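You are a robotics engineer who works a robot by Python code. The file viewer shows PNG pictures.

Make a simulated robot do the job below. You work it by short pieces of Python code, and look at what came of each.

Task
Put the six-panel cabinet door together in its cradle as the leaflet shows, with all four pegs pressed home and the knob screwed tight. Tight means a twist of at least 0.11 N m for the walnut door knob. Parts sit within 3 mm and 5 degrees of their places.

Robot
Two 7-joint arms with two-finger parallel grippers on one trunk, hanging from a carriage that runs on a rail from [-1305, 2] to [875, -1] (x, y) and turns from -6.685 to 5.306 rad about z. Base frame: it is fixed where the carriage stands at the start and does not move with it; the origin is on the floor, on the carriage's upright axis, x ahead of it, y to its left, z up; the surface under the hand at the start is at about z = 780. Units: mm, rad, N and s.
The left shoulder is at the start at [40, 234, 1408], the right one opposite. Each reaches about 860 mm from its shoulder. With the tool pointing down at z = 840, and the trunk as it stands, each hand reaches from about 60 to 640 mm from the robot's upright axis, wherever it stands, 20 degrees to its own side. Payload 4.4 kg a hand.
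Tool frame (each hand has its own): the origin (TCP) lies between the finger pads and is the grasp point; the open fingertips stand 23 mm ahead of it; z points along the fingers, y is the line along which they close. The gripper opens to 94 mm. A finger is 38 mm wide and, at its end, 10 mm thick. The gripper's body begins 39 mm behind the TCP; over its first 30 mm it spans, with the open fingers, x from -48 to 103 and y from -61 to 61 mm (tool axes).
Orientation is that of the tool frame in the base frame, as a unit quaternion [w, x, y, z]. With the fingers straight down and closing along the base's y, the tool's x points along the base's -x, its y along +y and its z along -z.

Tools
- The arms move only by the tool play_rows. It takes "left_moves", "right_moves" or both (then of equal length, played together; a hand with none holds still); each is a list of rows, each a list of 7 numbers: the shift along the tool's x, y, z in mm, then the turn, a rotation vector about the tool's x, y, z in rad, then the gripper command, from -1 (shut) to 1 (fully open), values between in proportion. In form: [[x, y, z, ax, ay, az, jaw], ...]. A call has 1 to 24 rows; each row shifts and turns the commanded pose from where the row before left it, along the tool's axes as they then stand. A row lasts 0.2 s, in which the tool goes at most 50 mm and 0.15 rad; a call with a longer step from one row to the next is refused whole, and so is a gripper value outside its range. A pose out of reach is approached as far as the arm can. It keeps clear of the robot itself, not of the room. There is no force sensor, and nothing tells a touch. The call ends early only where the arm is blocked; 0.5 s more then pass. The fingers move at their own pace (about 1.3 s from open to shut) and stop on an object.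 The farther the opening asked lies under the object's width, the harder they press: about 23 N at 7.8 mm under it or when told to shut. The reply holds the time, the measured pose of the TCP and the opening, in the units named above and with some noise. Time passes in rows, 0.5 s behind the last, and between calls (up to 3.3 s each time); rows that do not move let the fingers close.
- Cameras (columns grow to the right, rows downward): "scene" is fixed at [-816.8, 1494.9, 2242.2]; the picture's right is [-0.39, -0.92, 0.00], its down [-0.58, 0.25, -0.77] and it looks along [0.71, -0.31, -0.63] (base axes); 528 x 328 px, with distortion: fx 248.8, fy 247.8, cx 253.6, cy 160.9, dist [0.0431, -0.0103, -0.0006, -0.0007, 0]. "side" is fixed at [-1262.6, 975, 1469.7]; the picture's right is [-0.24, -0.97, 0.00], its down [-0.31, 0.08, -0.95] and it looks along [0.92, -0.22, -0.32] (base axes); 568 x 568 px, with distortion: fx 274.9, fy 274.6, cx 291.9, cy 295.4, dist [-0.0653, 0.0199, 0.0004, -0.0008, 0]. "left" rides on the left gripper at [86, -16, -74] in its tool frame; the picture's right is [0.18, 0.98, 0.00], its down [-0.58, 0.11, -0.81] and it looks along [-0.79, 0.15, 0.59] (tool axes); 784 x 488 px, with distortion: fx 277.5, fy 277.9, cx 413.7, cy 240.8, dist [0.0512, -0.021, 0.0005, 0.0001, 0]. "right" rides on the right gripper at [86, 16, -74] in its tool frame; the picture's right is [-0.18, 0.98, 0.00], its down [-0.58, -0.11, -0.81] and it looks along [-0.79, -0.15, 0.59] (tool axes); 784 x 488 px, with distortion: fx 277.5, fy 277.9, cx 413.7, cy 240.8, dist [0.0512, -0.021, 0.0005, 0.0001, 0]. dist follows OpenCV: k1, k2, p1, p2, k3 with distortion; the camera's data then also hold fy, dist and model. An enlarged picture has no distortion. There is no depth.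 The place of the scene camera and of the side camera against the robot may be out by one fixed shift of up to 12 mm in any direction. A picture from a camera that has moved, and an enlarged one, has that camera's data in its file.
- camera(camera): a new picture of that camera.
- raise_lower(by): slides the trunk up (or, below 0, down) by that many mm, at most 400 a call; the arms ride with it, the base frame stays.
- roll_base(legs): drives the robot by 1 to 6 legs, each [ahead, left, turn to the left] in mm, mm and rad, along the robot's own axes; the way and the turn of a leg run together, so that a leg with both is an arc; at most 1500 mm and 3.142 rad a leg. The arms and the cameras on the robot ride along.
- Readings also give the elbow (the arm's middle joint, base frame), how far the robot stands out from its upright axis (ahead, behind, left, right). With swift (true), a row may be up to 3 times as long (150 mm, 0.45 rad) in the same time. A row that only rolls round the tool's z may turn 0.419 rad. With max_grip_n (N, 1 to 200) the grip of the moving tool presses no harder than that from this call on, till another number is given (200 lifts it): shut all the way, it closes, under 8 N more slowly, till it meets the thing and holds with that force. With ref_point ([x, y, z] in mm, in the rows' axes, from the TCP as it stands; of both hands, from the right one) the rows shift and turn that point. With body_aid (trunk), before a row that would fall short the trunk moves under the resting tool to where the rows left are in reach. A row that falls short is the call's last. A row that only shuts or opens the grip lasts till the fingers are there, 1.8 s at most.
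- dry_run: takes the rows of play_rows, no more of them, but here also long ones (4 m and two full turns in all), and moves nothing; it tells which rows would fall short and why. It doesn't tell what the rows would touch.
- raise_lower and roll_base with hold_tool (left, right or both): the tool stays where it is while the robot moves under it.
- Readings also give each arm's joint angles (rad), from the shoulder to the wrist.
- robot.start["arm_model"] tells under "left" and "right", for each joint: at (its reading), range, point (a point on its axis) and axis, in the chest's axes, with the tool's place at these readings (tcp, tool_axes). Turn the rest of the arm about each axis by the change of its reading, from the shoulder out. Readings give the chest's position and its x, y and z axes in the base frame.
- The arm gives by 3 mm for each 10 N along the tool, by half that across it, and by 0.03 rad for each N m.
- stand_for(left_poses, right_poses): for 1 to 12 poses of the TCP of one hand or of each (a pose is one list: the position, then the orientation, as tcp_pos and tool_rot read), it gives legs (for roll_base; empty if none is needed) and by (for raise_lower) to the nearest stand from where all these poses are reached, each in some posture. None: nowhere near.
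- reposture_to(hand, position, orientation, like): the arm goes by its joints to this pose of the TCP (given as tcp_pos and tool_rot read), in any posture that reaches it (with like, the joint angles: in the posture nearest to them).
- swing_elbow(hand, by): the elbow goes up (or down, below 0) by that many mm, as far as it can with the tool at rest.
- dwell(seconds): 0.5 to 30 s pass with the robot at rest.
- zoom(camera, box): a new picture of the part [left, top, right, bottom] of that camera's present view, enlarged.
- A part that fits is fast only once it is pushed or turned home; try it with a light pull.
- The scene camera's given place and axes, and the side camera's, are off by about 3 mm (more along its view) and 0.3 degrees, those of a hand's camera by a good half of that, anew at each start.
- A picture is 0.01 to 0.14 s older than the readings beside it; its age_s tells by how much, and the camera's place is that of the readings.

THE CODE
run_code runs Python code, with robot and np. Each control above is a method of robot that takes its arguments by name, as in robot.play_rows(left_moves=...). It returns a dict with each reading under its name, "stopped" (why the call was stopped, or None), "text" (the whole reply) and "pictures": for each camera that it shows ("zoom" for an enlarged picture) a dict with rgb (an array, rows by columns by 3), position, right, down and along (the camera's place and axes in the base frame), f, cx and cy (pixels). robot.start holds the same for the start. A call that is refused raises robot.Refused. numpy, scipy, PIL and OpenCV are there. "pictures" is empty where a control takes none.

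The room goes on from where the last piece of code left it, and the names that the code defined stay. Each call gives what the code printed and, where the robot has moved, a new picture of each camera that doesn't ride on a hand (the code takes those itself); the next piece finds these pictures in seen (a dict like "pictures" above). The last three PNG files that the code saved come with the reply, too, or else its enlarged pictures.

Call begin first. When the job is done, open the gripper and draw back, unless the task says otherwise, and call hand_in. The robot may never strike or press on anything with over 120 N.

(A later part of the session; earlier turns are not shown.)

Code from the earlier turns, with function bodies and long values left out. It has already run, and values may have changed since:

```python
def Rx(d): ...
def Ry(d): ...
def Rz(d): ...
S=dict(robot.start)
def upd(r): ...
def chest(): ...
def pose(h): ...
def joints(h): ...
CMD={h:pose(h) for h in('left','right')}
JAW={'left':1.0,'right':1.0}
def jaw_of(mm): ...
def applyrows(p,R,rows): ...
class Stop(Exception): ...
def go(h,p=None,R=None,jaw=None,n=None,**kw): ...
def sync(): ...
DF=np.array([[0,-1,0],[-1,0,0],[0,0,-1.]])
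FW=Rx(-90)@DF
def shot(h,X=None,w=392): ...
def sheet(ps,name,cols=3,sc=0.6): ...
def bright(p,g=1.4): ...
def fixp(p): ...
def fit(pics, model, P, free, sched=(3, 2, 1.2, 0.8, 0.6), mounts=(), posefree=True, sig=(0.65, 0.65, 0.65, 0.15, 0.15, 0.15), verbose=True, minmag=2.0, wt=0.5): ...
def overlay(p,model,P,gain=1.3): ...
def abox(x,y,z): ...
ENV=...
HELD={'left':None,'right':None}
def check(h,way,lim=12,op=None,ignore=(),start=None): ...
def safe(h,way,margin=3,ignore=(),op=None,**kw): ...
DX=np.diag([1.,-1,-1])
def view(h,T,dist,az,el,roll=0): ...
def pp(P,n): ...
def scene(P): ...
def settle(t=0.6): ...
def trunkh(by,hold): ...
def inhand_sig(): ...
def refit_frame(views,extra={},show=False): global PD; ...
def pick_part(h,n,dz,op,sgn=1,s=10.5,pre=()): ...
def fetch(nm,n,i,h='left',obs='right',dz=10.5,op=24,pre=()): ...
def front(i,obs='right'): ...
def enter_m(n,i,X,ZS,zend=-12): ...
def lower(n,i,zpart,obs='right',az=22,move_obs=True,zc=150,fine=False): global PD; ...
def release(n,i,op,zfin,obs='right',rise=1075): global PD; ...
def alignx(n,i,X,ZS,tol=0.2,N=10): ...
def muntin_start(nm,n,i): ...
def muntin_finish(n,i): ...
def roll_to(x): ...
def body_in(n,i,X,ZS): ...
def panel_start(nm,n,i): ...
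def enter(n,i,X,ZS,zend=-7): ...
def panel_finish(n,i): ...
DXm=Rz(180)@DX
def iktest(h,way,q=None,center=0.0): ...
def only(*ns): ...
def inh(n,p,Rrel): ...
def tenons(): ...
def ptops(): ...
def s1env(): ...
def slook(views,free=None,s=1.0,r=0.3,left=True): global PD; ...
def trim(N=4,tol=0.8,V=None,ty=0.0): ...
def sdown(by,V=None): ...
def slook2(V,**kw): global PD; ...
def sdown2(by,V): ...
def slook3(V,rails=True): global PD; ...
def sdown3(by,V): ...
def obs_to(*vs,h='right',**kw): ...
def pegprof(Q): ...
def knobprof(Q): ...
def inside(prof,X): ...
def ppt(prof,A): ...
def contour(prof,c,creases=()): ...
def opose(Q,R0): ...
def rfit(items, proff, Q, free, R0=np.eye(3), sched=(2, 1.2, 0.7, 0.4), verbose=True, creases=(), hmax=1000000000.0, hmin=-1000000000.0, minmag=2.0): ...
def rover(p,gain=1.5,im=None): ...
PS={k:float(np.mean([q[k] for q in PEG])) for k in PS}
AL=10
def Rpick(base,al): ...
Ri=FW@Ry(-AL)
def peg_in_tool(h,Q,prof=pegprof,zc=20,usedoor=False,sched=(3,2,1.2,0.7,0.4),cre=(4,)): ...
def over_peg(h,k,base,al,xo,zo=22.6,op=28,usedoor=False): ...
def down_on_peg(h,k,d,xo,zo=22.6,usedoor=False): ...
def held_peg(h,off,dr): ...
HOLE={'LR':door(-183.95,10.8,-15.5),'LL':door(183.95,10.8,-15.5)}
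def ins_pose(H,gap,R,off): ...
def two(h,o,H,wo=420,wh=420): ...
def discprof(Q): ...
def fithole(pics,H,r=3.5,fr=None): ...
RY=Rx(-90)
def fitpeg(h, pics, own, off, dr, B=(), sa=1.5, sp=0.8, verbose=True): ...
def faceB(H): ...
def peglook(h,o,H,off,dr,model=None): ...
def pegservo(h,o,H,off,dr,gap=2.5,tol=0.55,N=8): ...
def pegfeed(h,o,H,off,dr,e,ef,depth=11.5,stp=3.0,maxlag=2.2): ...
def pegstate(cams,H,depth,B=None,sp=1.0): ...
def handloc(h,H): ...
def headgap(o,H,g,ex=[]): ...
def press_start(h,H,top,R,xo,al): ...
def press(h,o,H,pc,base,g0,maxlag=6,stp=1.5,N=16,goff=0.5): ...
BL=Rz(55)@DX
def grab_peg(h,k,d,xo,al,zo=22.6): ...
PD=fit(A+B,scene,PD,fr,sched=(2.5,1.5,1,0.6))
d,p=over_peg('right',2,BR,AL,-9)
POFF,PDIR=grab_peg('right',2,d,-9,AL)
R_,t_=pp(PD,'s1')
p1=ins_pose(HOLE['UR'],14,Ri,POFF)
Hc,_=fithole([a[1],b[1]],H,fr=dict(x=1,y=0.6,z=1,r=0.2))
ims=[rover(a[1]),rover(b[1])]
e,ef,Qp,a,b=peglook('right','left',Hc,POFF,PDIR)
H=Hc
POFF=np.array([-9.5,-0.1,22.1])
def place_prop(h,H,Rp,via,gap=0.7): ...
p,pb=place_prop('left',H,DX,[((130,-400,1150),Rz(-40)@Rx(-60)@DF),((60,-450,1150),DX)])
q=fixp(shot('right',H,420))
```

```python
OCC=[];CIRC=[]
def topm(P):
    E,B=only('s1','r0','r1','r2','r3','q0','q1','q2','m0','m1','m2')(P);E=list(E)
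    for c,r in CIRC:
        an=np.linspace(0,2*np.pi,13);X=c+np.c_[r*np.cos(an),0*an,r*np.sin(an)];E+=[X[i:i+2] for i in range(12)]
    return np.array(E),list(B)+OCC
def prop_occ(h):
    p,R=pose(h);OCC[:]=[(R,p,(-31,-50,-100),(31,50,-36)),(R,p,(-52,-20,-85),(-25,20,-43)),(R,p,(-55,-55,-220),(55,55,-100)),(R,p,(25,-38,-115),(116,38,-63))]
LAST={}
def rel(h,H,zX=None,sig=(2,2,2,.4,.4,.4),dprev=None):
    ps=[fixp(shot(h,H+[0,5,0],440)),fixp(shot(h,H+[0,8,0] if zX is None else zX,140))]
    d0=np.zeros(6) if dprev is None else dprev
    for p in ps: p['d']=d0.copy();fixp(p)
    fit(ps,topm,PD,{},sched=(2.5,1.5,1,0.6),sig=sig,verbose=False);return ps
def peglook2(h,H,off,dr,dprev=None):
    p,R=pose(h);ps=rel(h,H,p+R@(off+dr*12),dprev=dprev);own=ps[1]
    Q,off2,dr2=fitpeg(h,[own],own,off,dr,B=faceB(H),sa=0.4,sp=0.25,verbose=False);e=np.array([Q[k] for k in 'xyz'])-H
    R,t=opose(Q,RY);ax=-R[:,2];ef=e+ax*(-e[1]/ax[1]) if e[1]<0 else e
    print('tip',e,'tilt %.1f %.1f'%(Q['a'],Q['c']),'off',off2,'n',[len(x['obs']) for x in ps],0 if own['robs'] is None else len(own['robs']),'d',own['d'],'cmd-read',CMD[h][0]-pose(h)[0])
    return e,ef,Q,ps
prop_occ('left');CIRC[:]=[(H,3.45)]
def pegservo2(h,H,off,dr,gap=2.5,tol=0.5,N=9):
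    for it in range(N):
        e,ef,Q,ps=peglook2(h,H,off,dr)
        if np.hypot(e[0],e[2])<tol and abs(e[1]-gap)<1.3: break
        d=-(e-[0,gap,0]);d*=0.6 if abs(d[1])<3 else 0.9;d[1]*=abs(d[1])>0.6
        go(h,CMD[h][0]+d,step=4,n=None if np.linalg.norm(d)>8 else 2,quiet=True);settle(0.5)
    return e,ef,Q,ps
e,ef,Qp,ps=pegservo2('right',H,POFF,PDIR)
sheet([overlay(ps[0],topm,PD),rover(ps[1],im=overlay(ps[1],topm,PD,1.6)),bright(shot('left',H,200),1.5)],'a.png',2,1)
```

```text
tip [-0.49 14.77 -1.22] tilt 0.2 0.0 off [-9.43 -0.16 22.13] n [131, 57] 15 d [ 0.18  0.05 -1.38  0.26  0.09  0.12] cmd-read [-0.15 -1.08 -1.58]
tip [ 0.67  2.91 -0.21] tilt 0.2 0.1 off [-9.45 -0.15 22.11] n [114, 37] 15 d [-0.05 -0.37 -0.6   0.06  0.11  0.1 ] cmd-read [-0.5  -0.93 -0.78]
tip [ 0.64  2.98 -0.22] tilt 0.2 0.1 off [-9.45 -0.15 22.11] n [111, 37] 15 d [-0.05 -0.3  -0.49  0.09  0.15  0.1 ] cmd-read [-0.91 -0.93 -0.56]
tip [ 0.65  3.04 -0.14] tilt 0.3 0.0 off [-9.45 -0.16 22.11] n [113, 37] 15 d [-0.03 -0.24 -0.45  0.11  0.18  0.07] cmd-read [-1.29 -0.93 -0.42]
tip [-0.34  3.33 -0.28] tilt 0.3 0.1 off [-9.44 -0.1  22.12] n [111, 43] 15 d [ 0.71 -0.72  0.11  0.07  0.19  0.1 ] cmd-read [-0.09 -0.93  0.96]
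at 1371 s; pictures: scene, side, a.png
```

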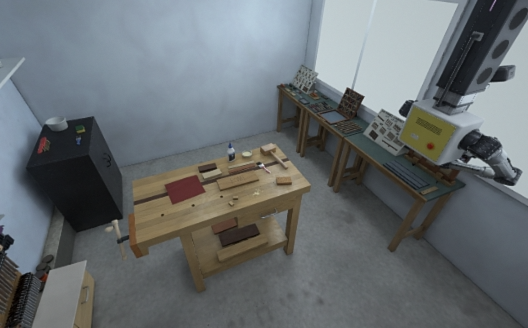

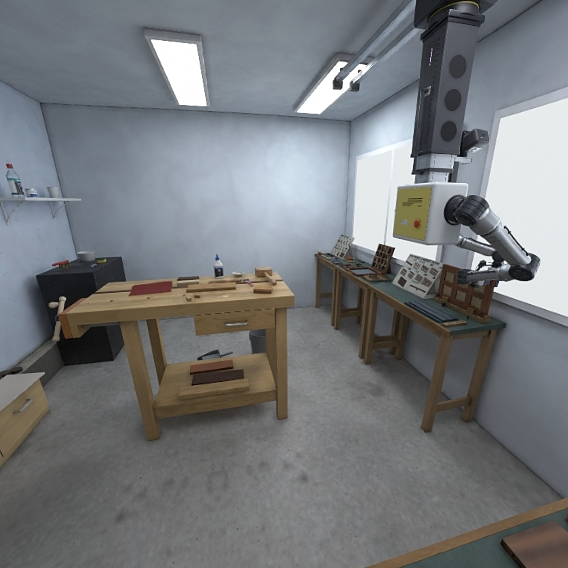

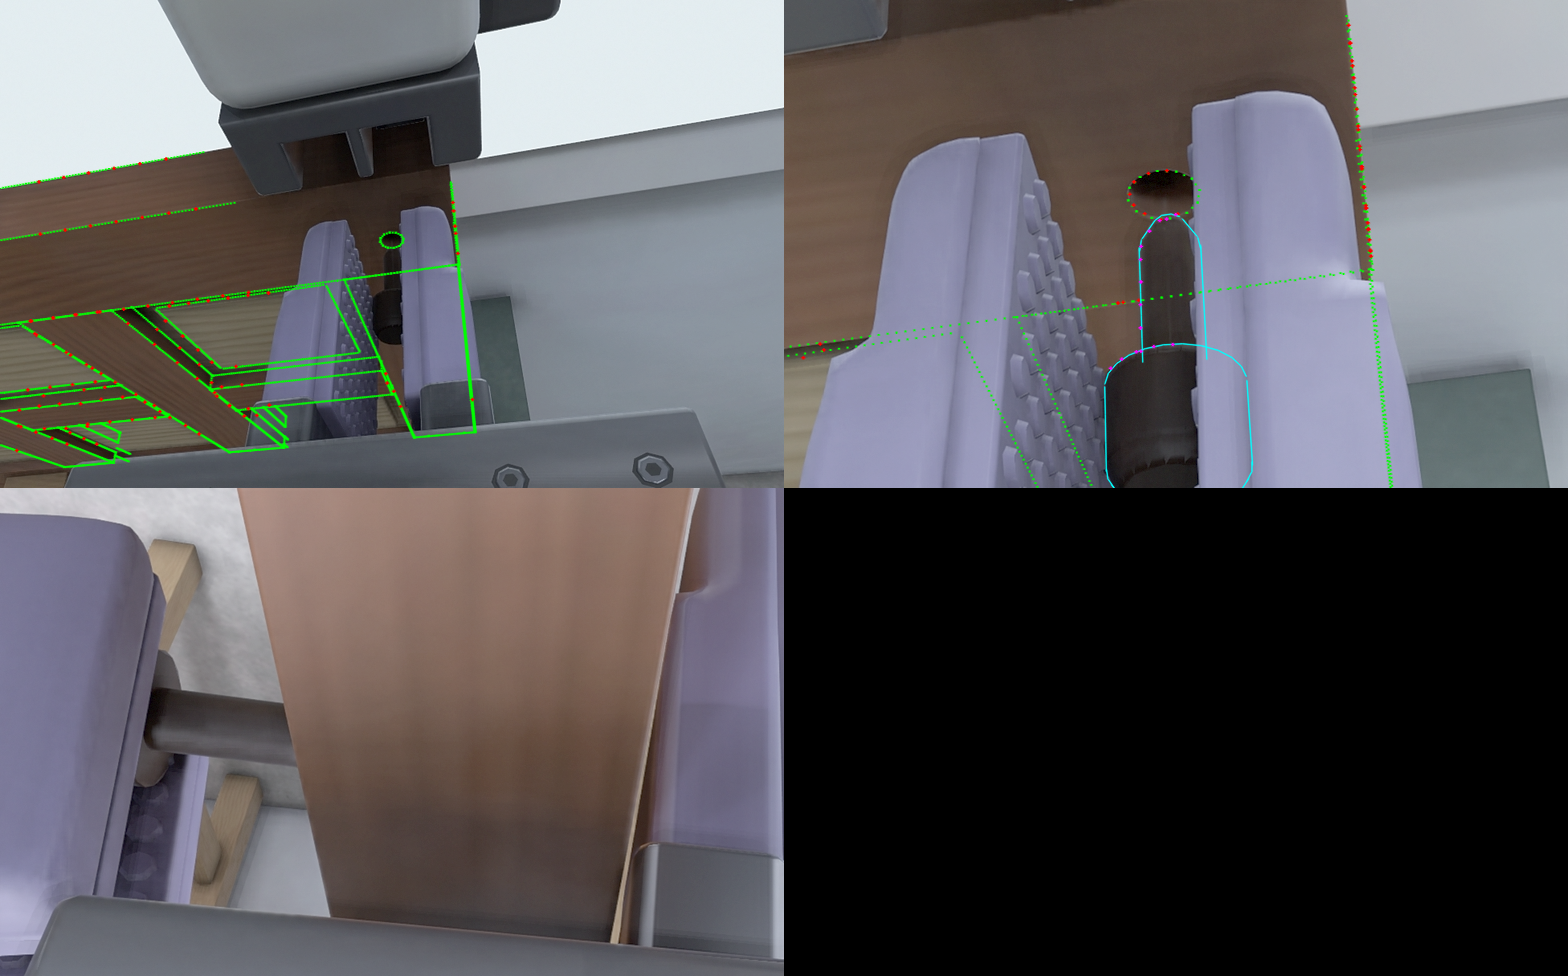

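```python
def pegfeed2(h,o,H,off,dr,e,ef,depth=11,stp=2.5,maxlag=5):
    dp=None;l0=(CMD[h][0]-pose(h)[0])[1];y0=pose(o)[0][1];comp=0
    for it in range(14):
        if e[1]<-depth+0.7: break
        s=min(stp,e[1]+depth);c=-0.5*np.array([ef[0]*(abs(ef[0])>0.4),0,ef[2]*(abs(ef[2])>0.4)])
        go(h,CMD[h][0]+[0,-s,0]+c,n=2,quiet=True);settle(0.5)
        e,ef,Q,ps=peglook2(h,H,off,dr,dprev=dp);dp=ps[1]['d'].copy();lag=l0-(CMD[h][0]-pose(h)[0])[1]
        print('    lag %.1f door back %.1f prop moved %.1f'%(lag,dp[1],pose(o)[0][1]-y0))
        if lag>maxlag or dp[1]>5: print('LAG');break
    return e,ef,Q,ps
e,ef,Qp,ps=pegfeed2('right','left',H,POFF,PDIR,e,ef)
sheet([overlay(ps[0],topm,PD),rover(ps[1],im=overlay(ps[1],topm,PD,1.6)),bright(shot('left',H,200),1.5)],'a.png',2,1)
```

```text
tip [-0.07  0.46  0.63] tilt 0.1 0.1 off [-9.43 -0.2  22.14] n [101, 32] 15 d [ 1.11  0.22 -1.43 -0.01  0.14  0.16] cmd-read [ 0.31  0.37 -2.34]
    lag -1.3 door back 0.2 prop moved 0.0
tip [ 0.79 -2.7  -0.54] tilt 0.1 0.2 off [-9.43 -0.23 22.13] n [97, 29] 10 d [ 0.53 -1.11 -1.03  0.08  0.16  0.19] cmd-read [-1.29 -0.43 -1.15]
    lag -0.5 door back -1.1 prop moved 0.0
tip [ 0.07 -5.01 -1.17] tilt 0.1 0.1 off [-9.46 -0.19 22.12] n [96, 27] 9 d [-0.    0.13 -0.67  0.05  0.11 -0.  ] cmd-read [-1.48  0.37  0.92]
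    lag -1.3 door back 0.1 prop moved 0.0
tip [ 0.17 -5.8  -0.87] tilt -0.2 -0.1 off [-9.47 -0.19 22.11] n [89, 23] 9 d [ 0.06  1.89 -2.76 -0.39 -0.04  0.06] cmd-read [-1.48  0.27 -1.3 ]
    lag -1.2 door back 1.9 prop moved -0.2
tip [ 0.12 -6.99 -0.79] tilt -0.2 -0.1 off [-9.47 -0.15 22.12] n [88, 19] 8 d [ 0.5   2.38 -2.43 -0.44 -0.07 -0.05] cmd-read [-0.38  0.27 -0.46]
    lag -1.2 door back 2.4 prop moved -1.6
tip [-0.02 -9.67 -0.72] tilt -0.1 -0.1 off [-9.53 -0.03 22.09] n [80, 16] 7 d [-0.33  0.89 -2.96 -0.39 -0.08 -0.08] cmd-read [-1.88 -2.03 -0.86]
    lag 1.1 door back 0.9 prop moved -1.3
tip [ -0.05 -11.63  -0.95] tilt 0.0 -0.1 off [-9.58 -0.05 22.05] n [69, 15] 6 d [-0.13  0.94 -3.1  -0.26 -0.06 -0.01] cmd-read [-1.38 -0.46 -0.28]
    lag -0.5 door back 0.9 prop moved -1.4
at 1380 s; pictures: scene, side, a.png
```

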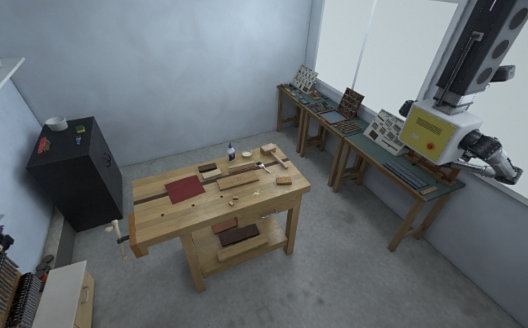

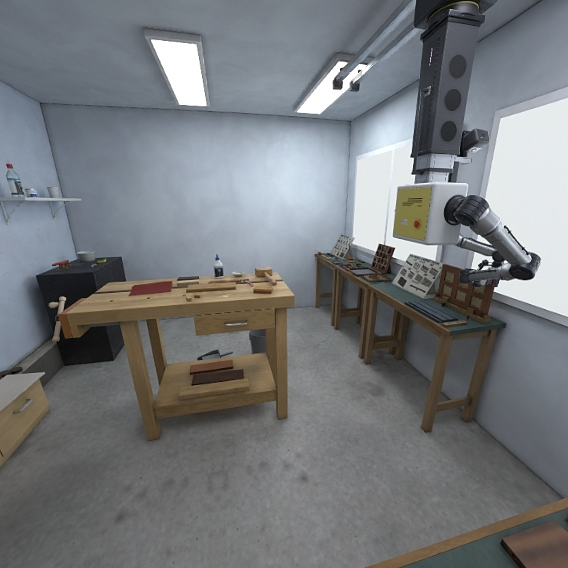

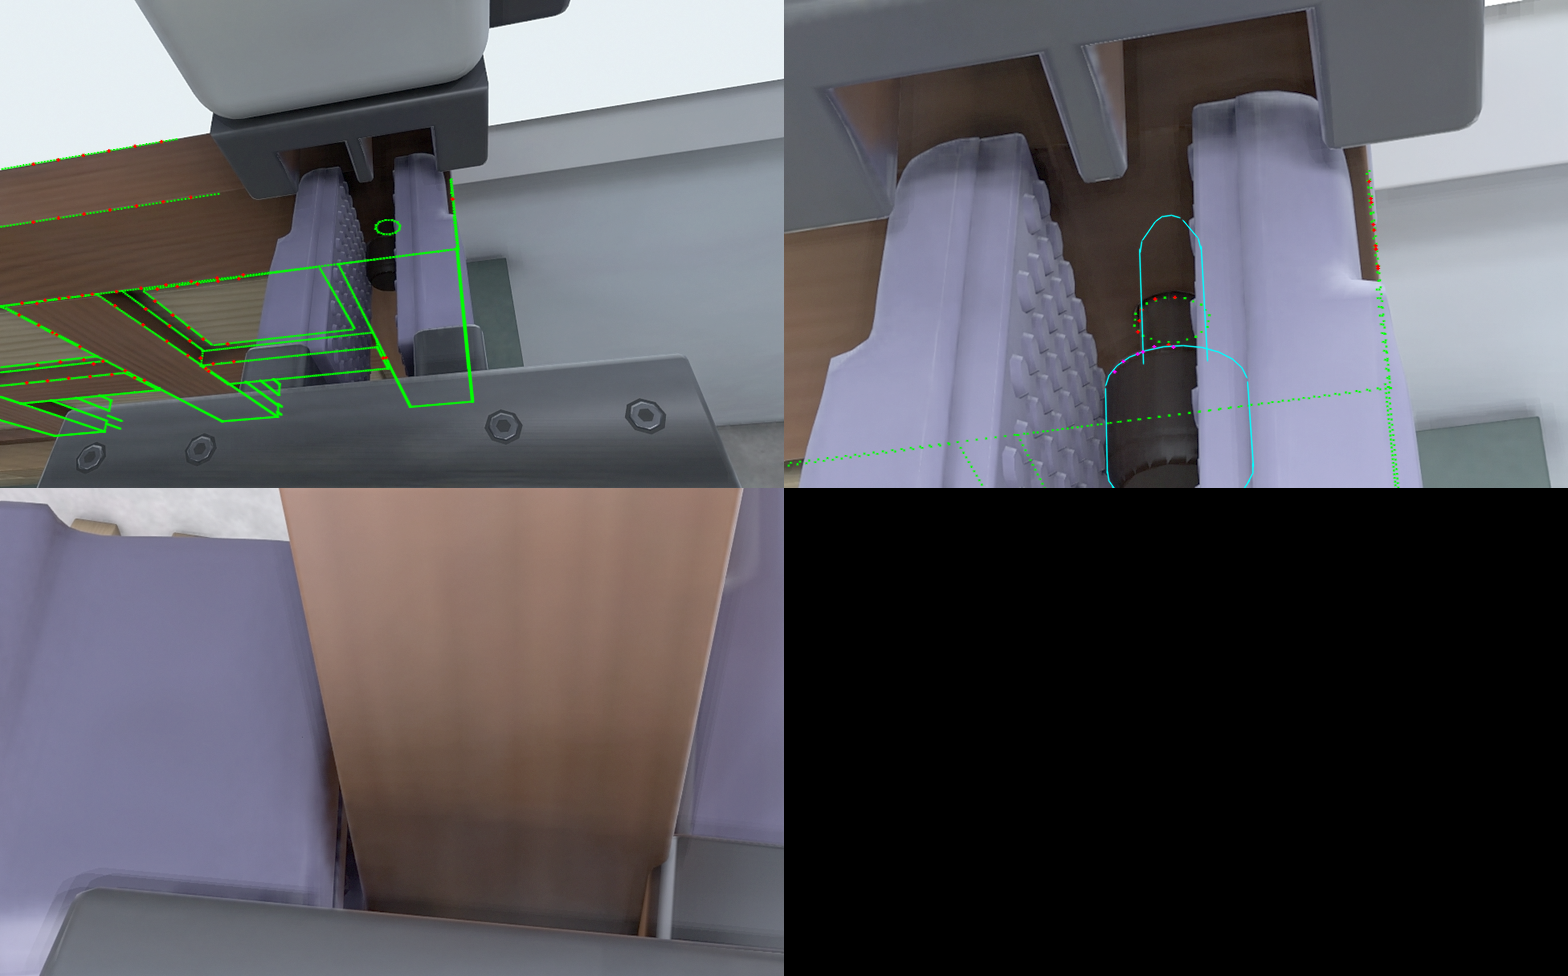

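```python
go('right',CMD['right'][0]+[0,1.0,0],n=2,quiet=True)
go('right',jaw=jaw_of(18),n=3,quiet=True);settle();HELD['right']=None
go('right',CMD['right'][0]+[0,24,-0.5],step=4,quiet=True);settle()
def pegstate2(h,H,depth,dprev=None):
    ps=rel(h,H,H+[0,12,0],dprev=dprev)
    Q=dict(PS,x=H[0],y=H[1]-depth,z=H[2],a=0,b=0,c=0)
    Q=rfit([(ps[1],faceB(H)+OCC)],pegprof,Q,dict(x=0.3,y=1.5,z=0.15,a=0.7,c=2),R0=RY,creases=(4,5,6),sched=(2,1.5,1,0.6,0.4),minmag=1.2,verbose=False)
    R,t=opose(Q,RY);top=t+R@[0,0,PS['H']];und=t+R@[0,0,PS['hs']]
    print('head gap %.2f'%(und[1]-H[1]),'top',top-H,'tilt %.1f %.1f'%(Q['a'],Q['c']),'n',len(ps[1]['robs']),'d',ps[1]['d']);return Q,top,ps
CIRC[:]=[]
Qp,top,ps=pegstate2('right',H,11.3)
sheet([overlay(ps[0],topm,PD),rover(ps[1],im=overlay(ps[1],topm,PD,1.8)),bright(shot('left',H,200),1.5)],'a.png',2,1)
```

```text
head gap 7.14 top [ 0.44 18.15  0.17] tilt 0.3 -0.7 n 49 d [ 0.28 -0.07 -1.36  0.13  0.12  0.1 ]
at 1386 s; pictures: scene, side, a.png
```

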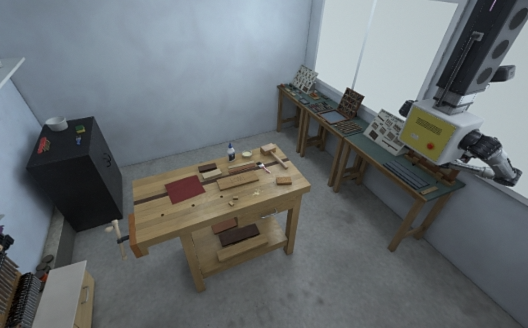

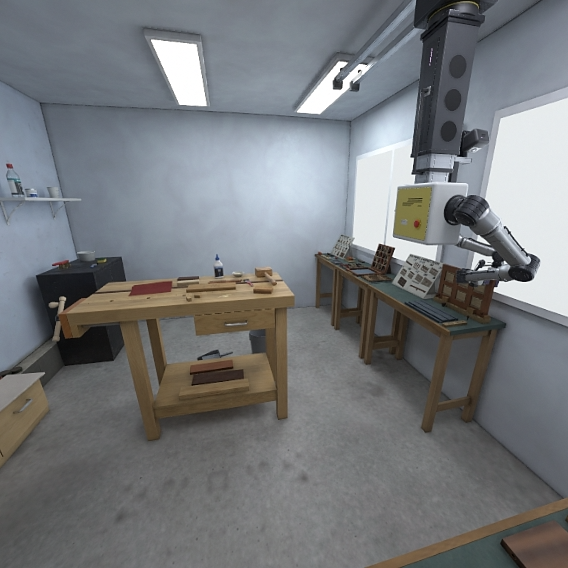

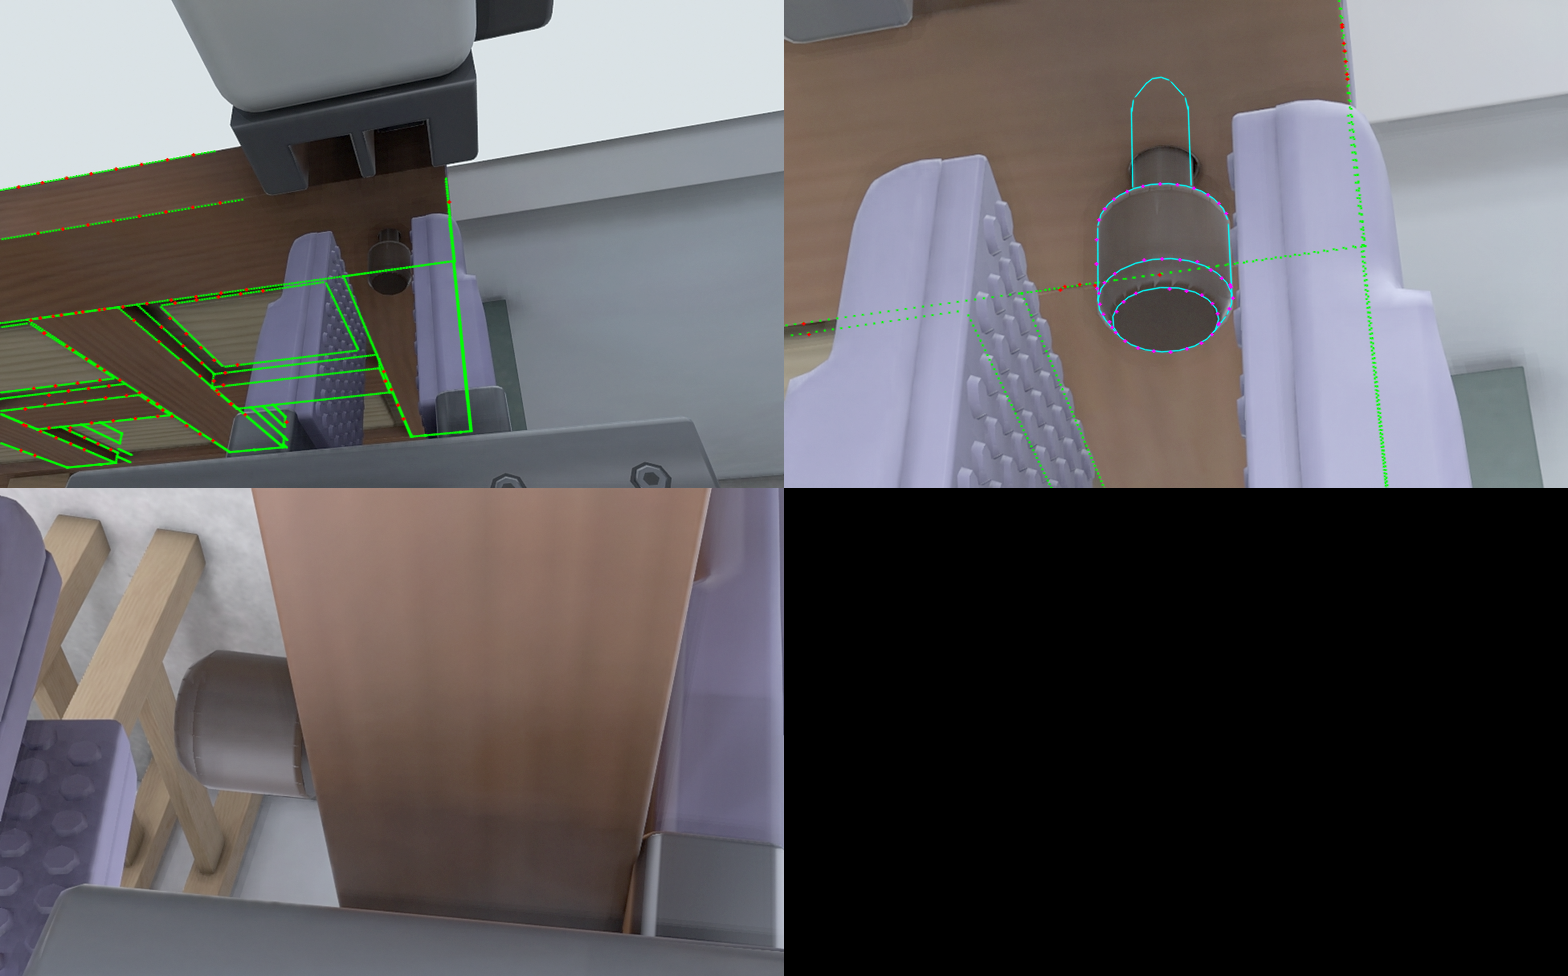

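```python
def press2(h,o,H,top,R,xo,al,maxlag=11.5,stp=1.5,N=26,st=None):
    if st is None:
        go(h,jaw=-1,n=2,quiet=True);settle()
        pc=top+[0,5*np.sin(np.radians(al)),0]-R@[xo,0,23]
        go(h,pc+[0,8,0]+(CMD[h][0]-pose(h)[0])*0,R,step=4,astep=0.05,quiet=True);settle()
        for it in range(4):
            p=rel(h,H)[0];d=pc+[0,2.5,0]-p['tcpe']
            if np.abs(d).max()<1.0: break
            go(h,CMD[h][0]+d*0.8,n=2,quiet=True);settle(0.5)
        p=rel(h,H)[0];print('start',p['tcpe']-pc,p['d'])
        st=dict(pc=pc,base=CMD[h][0]-pose(h)[0],y0=pose(o)[0][1],c0=CMD[o][0].copy(),dp=p['d'].copy(),side=np.zeros(3),comp=0,z0=pose(h)[0].copy())
    for it in range(N):
        side=st['side'];c=-0.4*side*(abs(side)>0.9)*[1,0,1]
        go(h,CMD[h][0]+[0,-stp,0]+c,n=2,quiet=True);settle(0.5)
        back=st['y0']-pose(o)[0][1]
        if back>1.3:
            s=min(1.2,0.6*back);go(o,CMD[o][0]+[0,s,0],n=2,quiet=True);settle(0.5);st['comp']+=s
        ps=rel(h,H,dprev=st['dp']);p=ps[0];st['dp']=p['d'].copy()
        adv=st['pc'][1]-p['tcpe'][1];lag=CMD[h][0]-pose(h)[0]-st['base'];st['side']=0.5*(pose(h)[0]-st['z0'])+0.5*(p['tcpe']-st['pc'])
        print('adv %.2f'%adv,'lag',lag,'side',st['side'][[0,2]],'d',p['d'][:4],'prop back %.1f comp %.1f'%(st['y0']-pose(o)[0][1],st['comp']),'hands apart %.1f'%(pose(h)[0][1]-pose(o)[0][1]),'n',len(p['obs']))
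        if -lag[1]>maxlag or p['d'][1]>6: break
    sheet([overlay(ps[0],topm,PD),bright(ps[1],1.8),bright(shot(o,H,200),1.5)],'a.png',2,1);return st
st=press2('right','left',H,top,FW,0,0,maxlag=9.5)
```

```text
start [ 0.74  2.8  -0.5 ] [ 0.26 -0.77 -0.75 -0.02 -0.01  0.06]
adv -1.32 lag [-0.6  0.8 -3.1] side [0.43 1.6 ] d [-0.83  0.33 -1.63  0.  ] prop back 0.0 comp 0.0 hands apart 77.7 n 114
adv -0.37 lag [ 0.9  -0.4  -2.04] side [-0.67  0.02] d [-0.03 -0.67 -1.7  -0.09] prop back 0.0 comp 0.0 hands apart 77.4 n 115
adv -0.15 lag [ 0.5  -0.7  -1.24] side [-0.41 -0.64] d [-0.15  0.25 -1.58 -0.25] prop back 0.7 comp 0.0 hands apart 76.9 n 121
adv 0.66 lag [-0.1  -0.6  -0.94] side [ 0.04 -0.86] d [ 0.37  1.13 -1.88 -0.25] prop back 0.9 comp 0.0 hands apart 75.5 n 119
adv 1.31 lag [-0.6  -2.3  -1.04] side [ 0.32 -1.06] d [-1.12  0.06 -1.87 -0.28] prop back 1.7 comp 1.2 hands apart 76.5 n 114
adv 2.70 lag [ 0.2  -1.4  -1.12] side [-0.28 -0.56] d [-0.04  0.66 -2.47 -0.08] prop back 0.3 comp 2.4 hands apart 72.7 n 118
adv 3.27 lag [-0.2  -2.8  -1.02] side [ 0.11 -0.79] d [-0.43  1.47 -2.69 -0.15] prop back 0.6 comp 2.4 hands apart 72.9 n 115
adv 3.96 lag [-0.6  -3.2   1.08] side [ 0.29 -1.96] d [-0.46  1.35 -1.36 -0.13] prop back 1.3 comp 3.5 hands apart 72.5 n 115
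adv 4.65 lag [-0.8  -4.9   1.46] side [ 0.49 -1.52] d [-0.51  0.48 -1.26  0.11] prop back 0.6 comp 4.4 hands apart 72.0 n 118
adv 7.95 lag [-0.2  -4.    0.07] side [ 0.16 -0.21] d [ 0.13 -0.45 -1.3   0.15] prop back -0.4 comp 4.4 hands apart 68.6 n 111
adv 8.54 lag [-0.3  -3.6  -0.33] side [ 0.25 -0.17] d [-0.26  0.37 -2.75 -0.04] prop back -0.9 comp 4.4 hands apart 66.2 n 112
adv 8.56 lag [-0.2  -5.   -0.33] side [ 0.2  -0.17] d [-0.22  0.48 -2.73 -0.06] prop back -0.8 comp 4.4 hands apart 66.2 n 113
adv 8.58 lag [-0.9  -7.2   0.77] side [ 0.57 -0.88] d [-0.96  0.37 -1.66  0.12] prop back 0.9 comp 5.3 hands apart 68.6 n 109
adv 8.67 lag [-0.4  -9.   -0.43] side [ 0.25 -0.1 ] d [-0.6   0.07 -2.74 -0.01] prop back 1.1 comp 6.2 hands apart 69.1 n 111
adv 8.76 lag [-1.1  -9.9  -0.43] side [ 0.73 -0.25] d [-1.5   0.8  -3.37 -0.14] prop back 1.6 comp 7.3 hands apart 69.0 n 108
at 1415 s; pictures: scene, side, a.png
```

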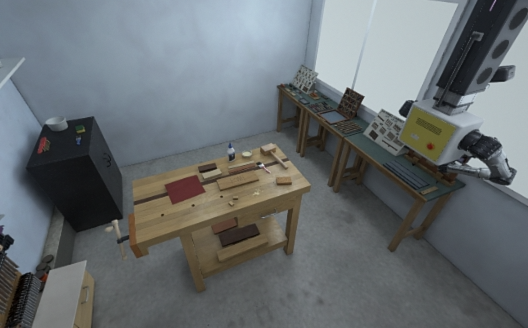

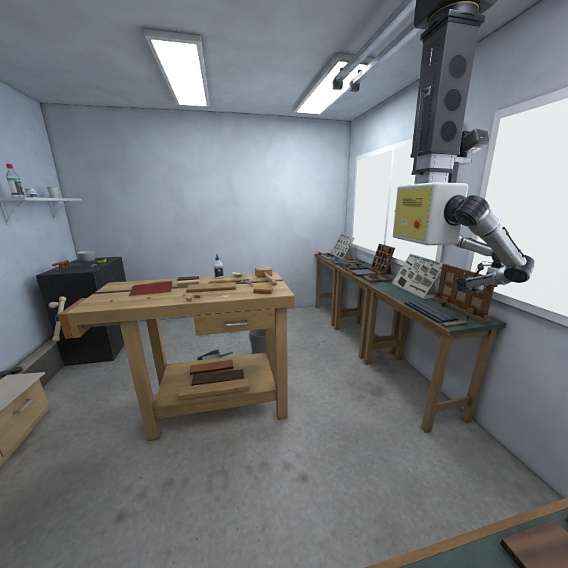

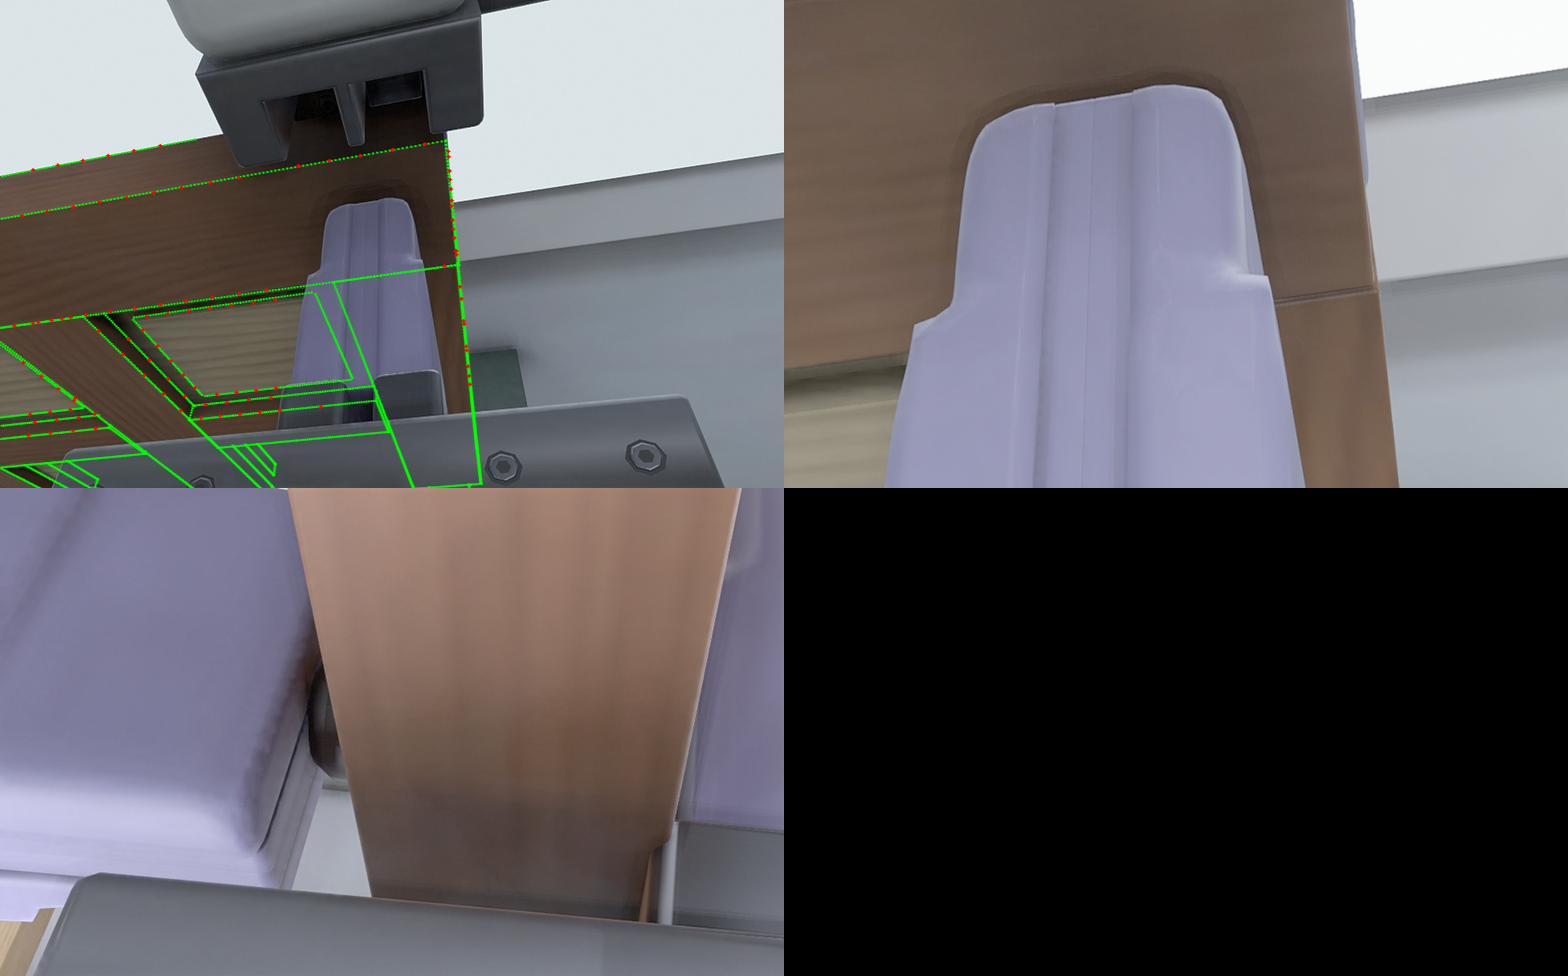

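```python
def both(dl,dr,n=4):
    rows={}
    for h,d in(('left',dl),('right',dr)):
        v=CMD[h][1].T@np.array(d,float)/n;rows[h]=[[*map(float,v),0.,0.,0.,JAW[h]]]*n
    r=upd(robot.play_rows(left_moves=rows['left'],right_moves=rows['right']))
    for h in rows: CMD[h]=applyrows(*CMD[h],rows[h])
    if r['stopped']: print('STOPPED',r['stopped']);sync();raise Stop(r['stopped'])
both([0,-st['comp'],0],[0,10.5,0],6);settle()
both([0,-6,0],[0,18,0],5);go('right',jaw=jaw_of(40),n=2,quiet=True);settle(1.0)
Qp,top,ps=pegstate2('right',H,18.2)
ENV['pegUR']=abox((H[0]-6.4,H[0]+6.4),(H[1],H[1]+11),(H[2]-6.4,H[2]+6.4))
CMD['left']=pose('left');safe('left',[(CMD['left'][0]+[0,0,85],DX)],step=10,quiet=True,op=0)
OCC[:]=[]
obs_to(((60,-450,1150),DX),((130,-400,1150),Rz(-40)@Rx(-60)@DF),view('left',H,300,-70,20),h='left')
Qp,top,zs=pegstate(('right','left'),H,18.2)
sheet([rover(x) for x in zs]+[bright(x,1.6) for x in zs],'a.png',2,1)
```

```text
head gap -0.47 top [-0.01 10.54 -0.  ] tilt -0.0 0.0 n 43 d [-0.96 -0.19 -1.93  0.   -0.08  0.26]
check left ikerr 0.0 q [ 1.23  0.23 -1.53  1.38  1.25 -1.47 -0.39] {('finger', 'r3'): (11.4, [-69.0, -550.0, 1039.0]), ('finger', 's1'): (5.5, [-69.0, -550.0, 1039.0])}
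check left ikerr 0.0 q [ 0.96  0.91 -1.93  1.59 -2.38 -0.89  0.19] {}
head gap -0.91 top [ 0.2  10.1  -0.37] tilt -0.4 -0.1 n [42, 22]
at 1432 s; pictures: scene, side, a.png
```

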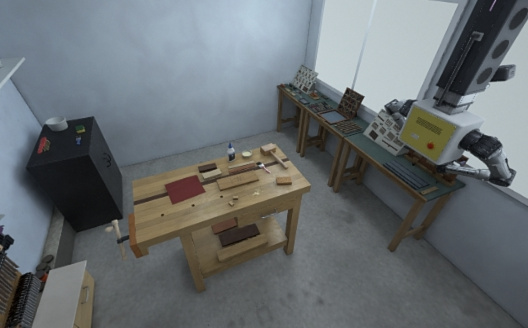

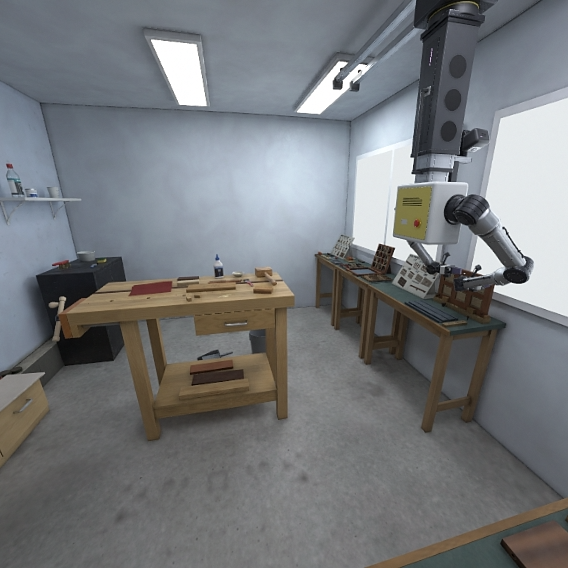

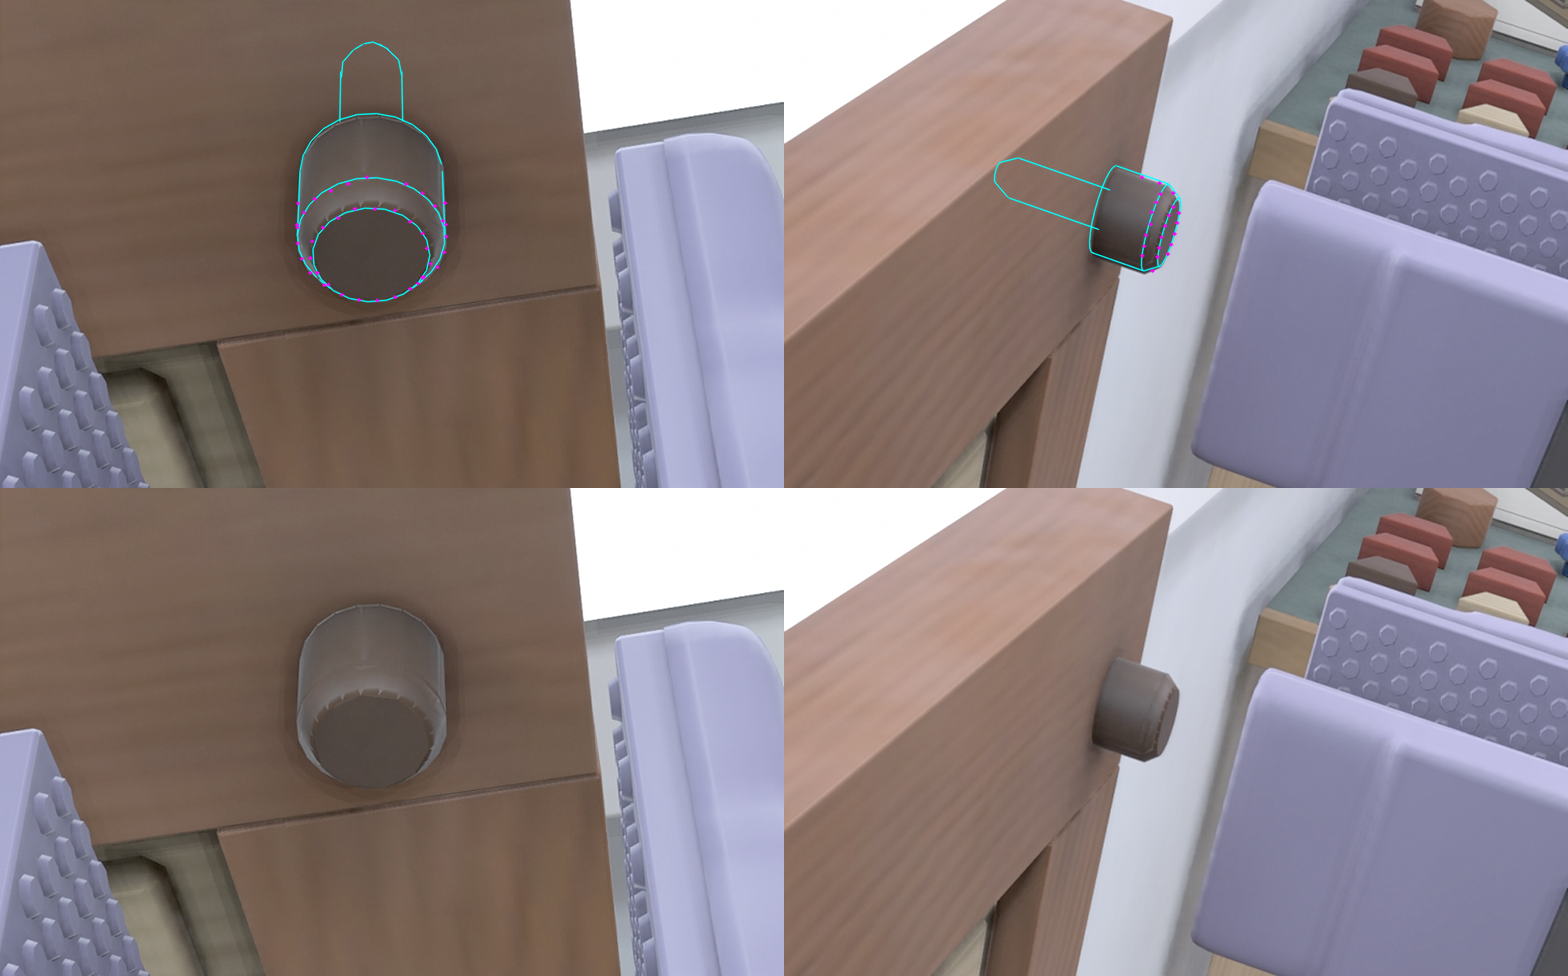

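```python
L_=ENV['leaflet'];ENV['leaflet']=(L_[0],L_[1],(360,)+tuple(L_[2][1:]),L_[3])
sync()
safe('right',[(CMD['right'][0]+[0,50,0],FW),((-250,-330,1060),Rz(20)@Rx(-70)@DF,1.0)],quiet=True,step=20)
safe('left',[((90,-370,1050),Rz(-30)@Rx(-50)@DF),((10,-400,970),DX@Ry(-AL),jaw_of(28)),((-15,-420,935),BL@Ry(-AL))],quiet=True,step=20)
d,p=over_peg('left',1,BL,AL,-9)
m=check('left',[(CMD['left'][0]+[0,0,d[2]],CMD['left'][1])],ignore=('peg1',));print(m)
sheet([rover(p)],'a.png',1,1)
```

```text
check right ikerr 0.0 q [ 1.06  0.85 -2.34  2.25 -0.86 -1.33 -1.12] {}
check left ikerr 0.0 q [ 0.4   0.33 -1.    1.66  0.44 -1.45  0.39] {}
check left ikerr 0.0 q [ 0.4   0.25 -1.02  1.38  0.42 -1.24  0.32] {}
   in tool [-3.6   0.99 66.76] n 47 moved [ 0.08 -0.5  -0.2 ]
   in tool [-5.08 -0.08 44.98] n 45 moved [ 0.26 -1.04 -0.27]
   in tool [-5.08 -0.08 44.98] n 45 moved [ 0.26 -1.04 -0.27]
d [  0.1   -0.09 -22.72]
check left ikerr 0.0 q [ 0.4   0.2  -1.04  1.19  0.42 -1.1   0.28] {}
12.5
at 1447 s; pictures: scene, side, a.png
```

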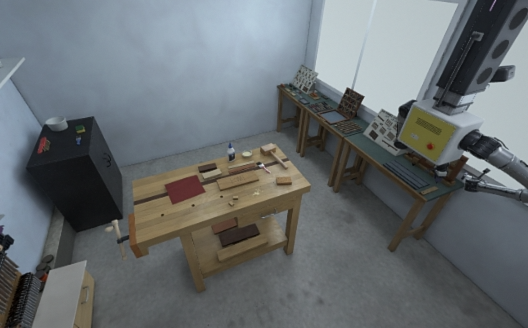

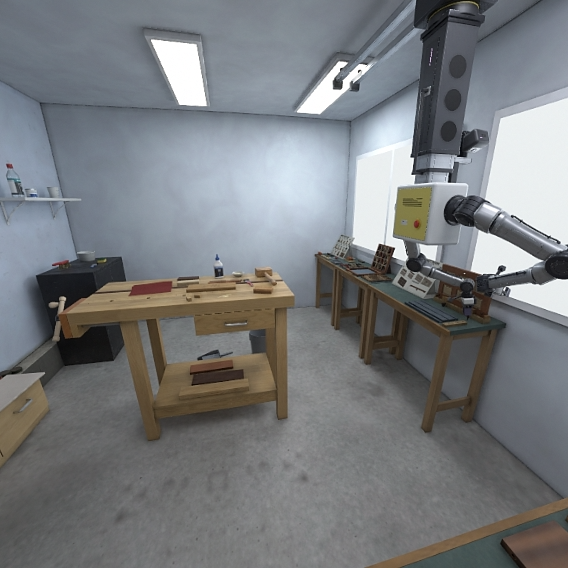

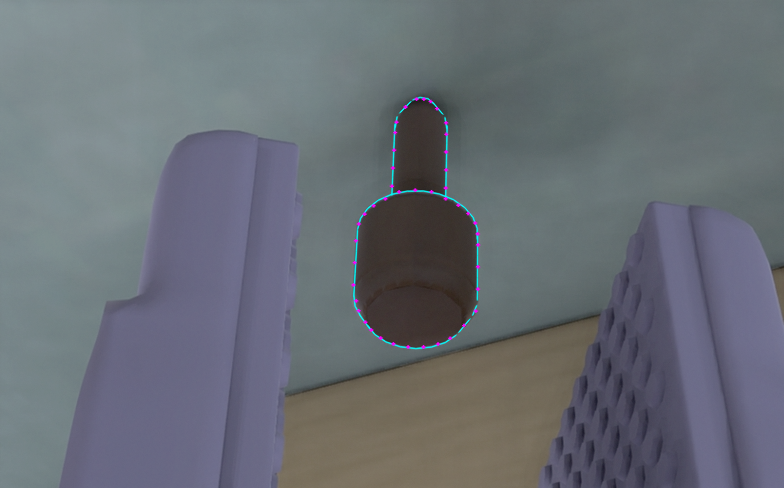

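```python
POFF,PDIR=grab_peg('left',1,d,-9,AL)
safe('left',[(CMD['left'][0]+[10,30,90],CMD['left'][1]),((10,-380,980),DX@Ry(-AL)),((0,-380,1050),Ri)],step=20,quiet=True)
roll_to(285)
H=HOLE['UL']+[0,0,0.9]
p1=ins_pose(H,16,Ri,POFF)
safe('left',[(p1+[0,45,0],Ri),(p1,Ri)],step=20,quiet=True);settle()
obs_to(view('right',H,300,62,25))
a,b=two('left','right',H,wo=560,wh=560);fit(a+b,scene,PD,{},sched=(2.5,1.5,1))
fr={'s1.x':0.7,'s1.y':1.5,'s1.z':0.3,'s1.a':0.7,'s1.c':0.2}
for k in range(2): fr.update({'r%d.y'%k:0.3,'r%d.a'%k:0.4,'r%d.b'%k:0.2})
PD=fit(a+b,scene,PD,fr,sched=(2.5,1.5,1,0.6))
R_,t_=pp(PD,'s1');H=t_+R_@[183.95,10.8,16.3]
Hc,_=fithole([a[1],b[1]],H,fr=dict(x=1,y=0.6,z=1,r=0.2));print(Hc-H);ims=[rover(a[1]),rover(b[1])]
e,ef,Qp,a,b=peglook('left','right',Hc,POFF,PDIR)
sheet([overlay(a[0],scene,PD),overlay(b[0],scene,PD)]+ims+[rover(a[1]),rover(b[1])],'a.png',2,1)
```

```text
in tool [-9.54  0.04 23.06] n 47 moved [ 0.18 -1.4   0.29]
left at [ -21.  -436.3  818.8] err [ 0.53  1.73 -0.08] [-0.16 -0.39 -0.08] open 11.8 q [ 0.4   0.23 -1.04  1.28  0.41 -1.17  0.31] t 1451.6
check left ikerr 0.6 q [ 1.04  0.3  -2.27  1.99 -0.48 -1.98 -1.  ] {}
None [277.8, 2.8, -1.594]
check left ikerr 0.0 q [ 0.95  0.31 -2.    1.79 -0.53 -1.71 -1.16] {}
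check right ikerr 0.0 q [ 1.17  0.84 -2.21  1.79 -1.92 -0.8  -0.2 ] {}
n [155, 33, 205, 106] med mm [0.15, 0.16, 0.1, 0.07]
{}
n [154, 31, 211, 116] med mm [0.14, 0.13, 0.12, 0.06]
{'s1.x': '0.23±0.24', 's1.y': '-0.94±0.24', 's1.z': '167.88±0.18', 's1.a': '-0.38±0.13', 's1.c': '-0.08±0.08', 'r0.y': '-0.63±0.23', 'r0.a': '0.15±0.10', 'r0.b': '0.04±0.09', 'r1.y': '-0.34±0.25', 'r1.a': '0.01±0.11', 'r1.b': '0.08±0.09'}
n [11, 12] med 0.04 {'x': '298.45±0.17', 'y': '-507.45±0.09', 'z': '1033.37±0.16', 'r': '3.49±0.11'}
[-0.04  0.14 -0.12]
tip [-3.03 15.19  1.16] mouth [-3.03  1.16] tilt 0.7 0.0 off [-9.49  0.61 22.52] dir [ 9.49 -0.09] n [14, 8] cmd-hand [ 2.16  0.43 -1.5 ]
at 1470 s; pictures: scene, side, a.png
```

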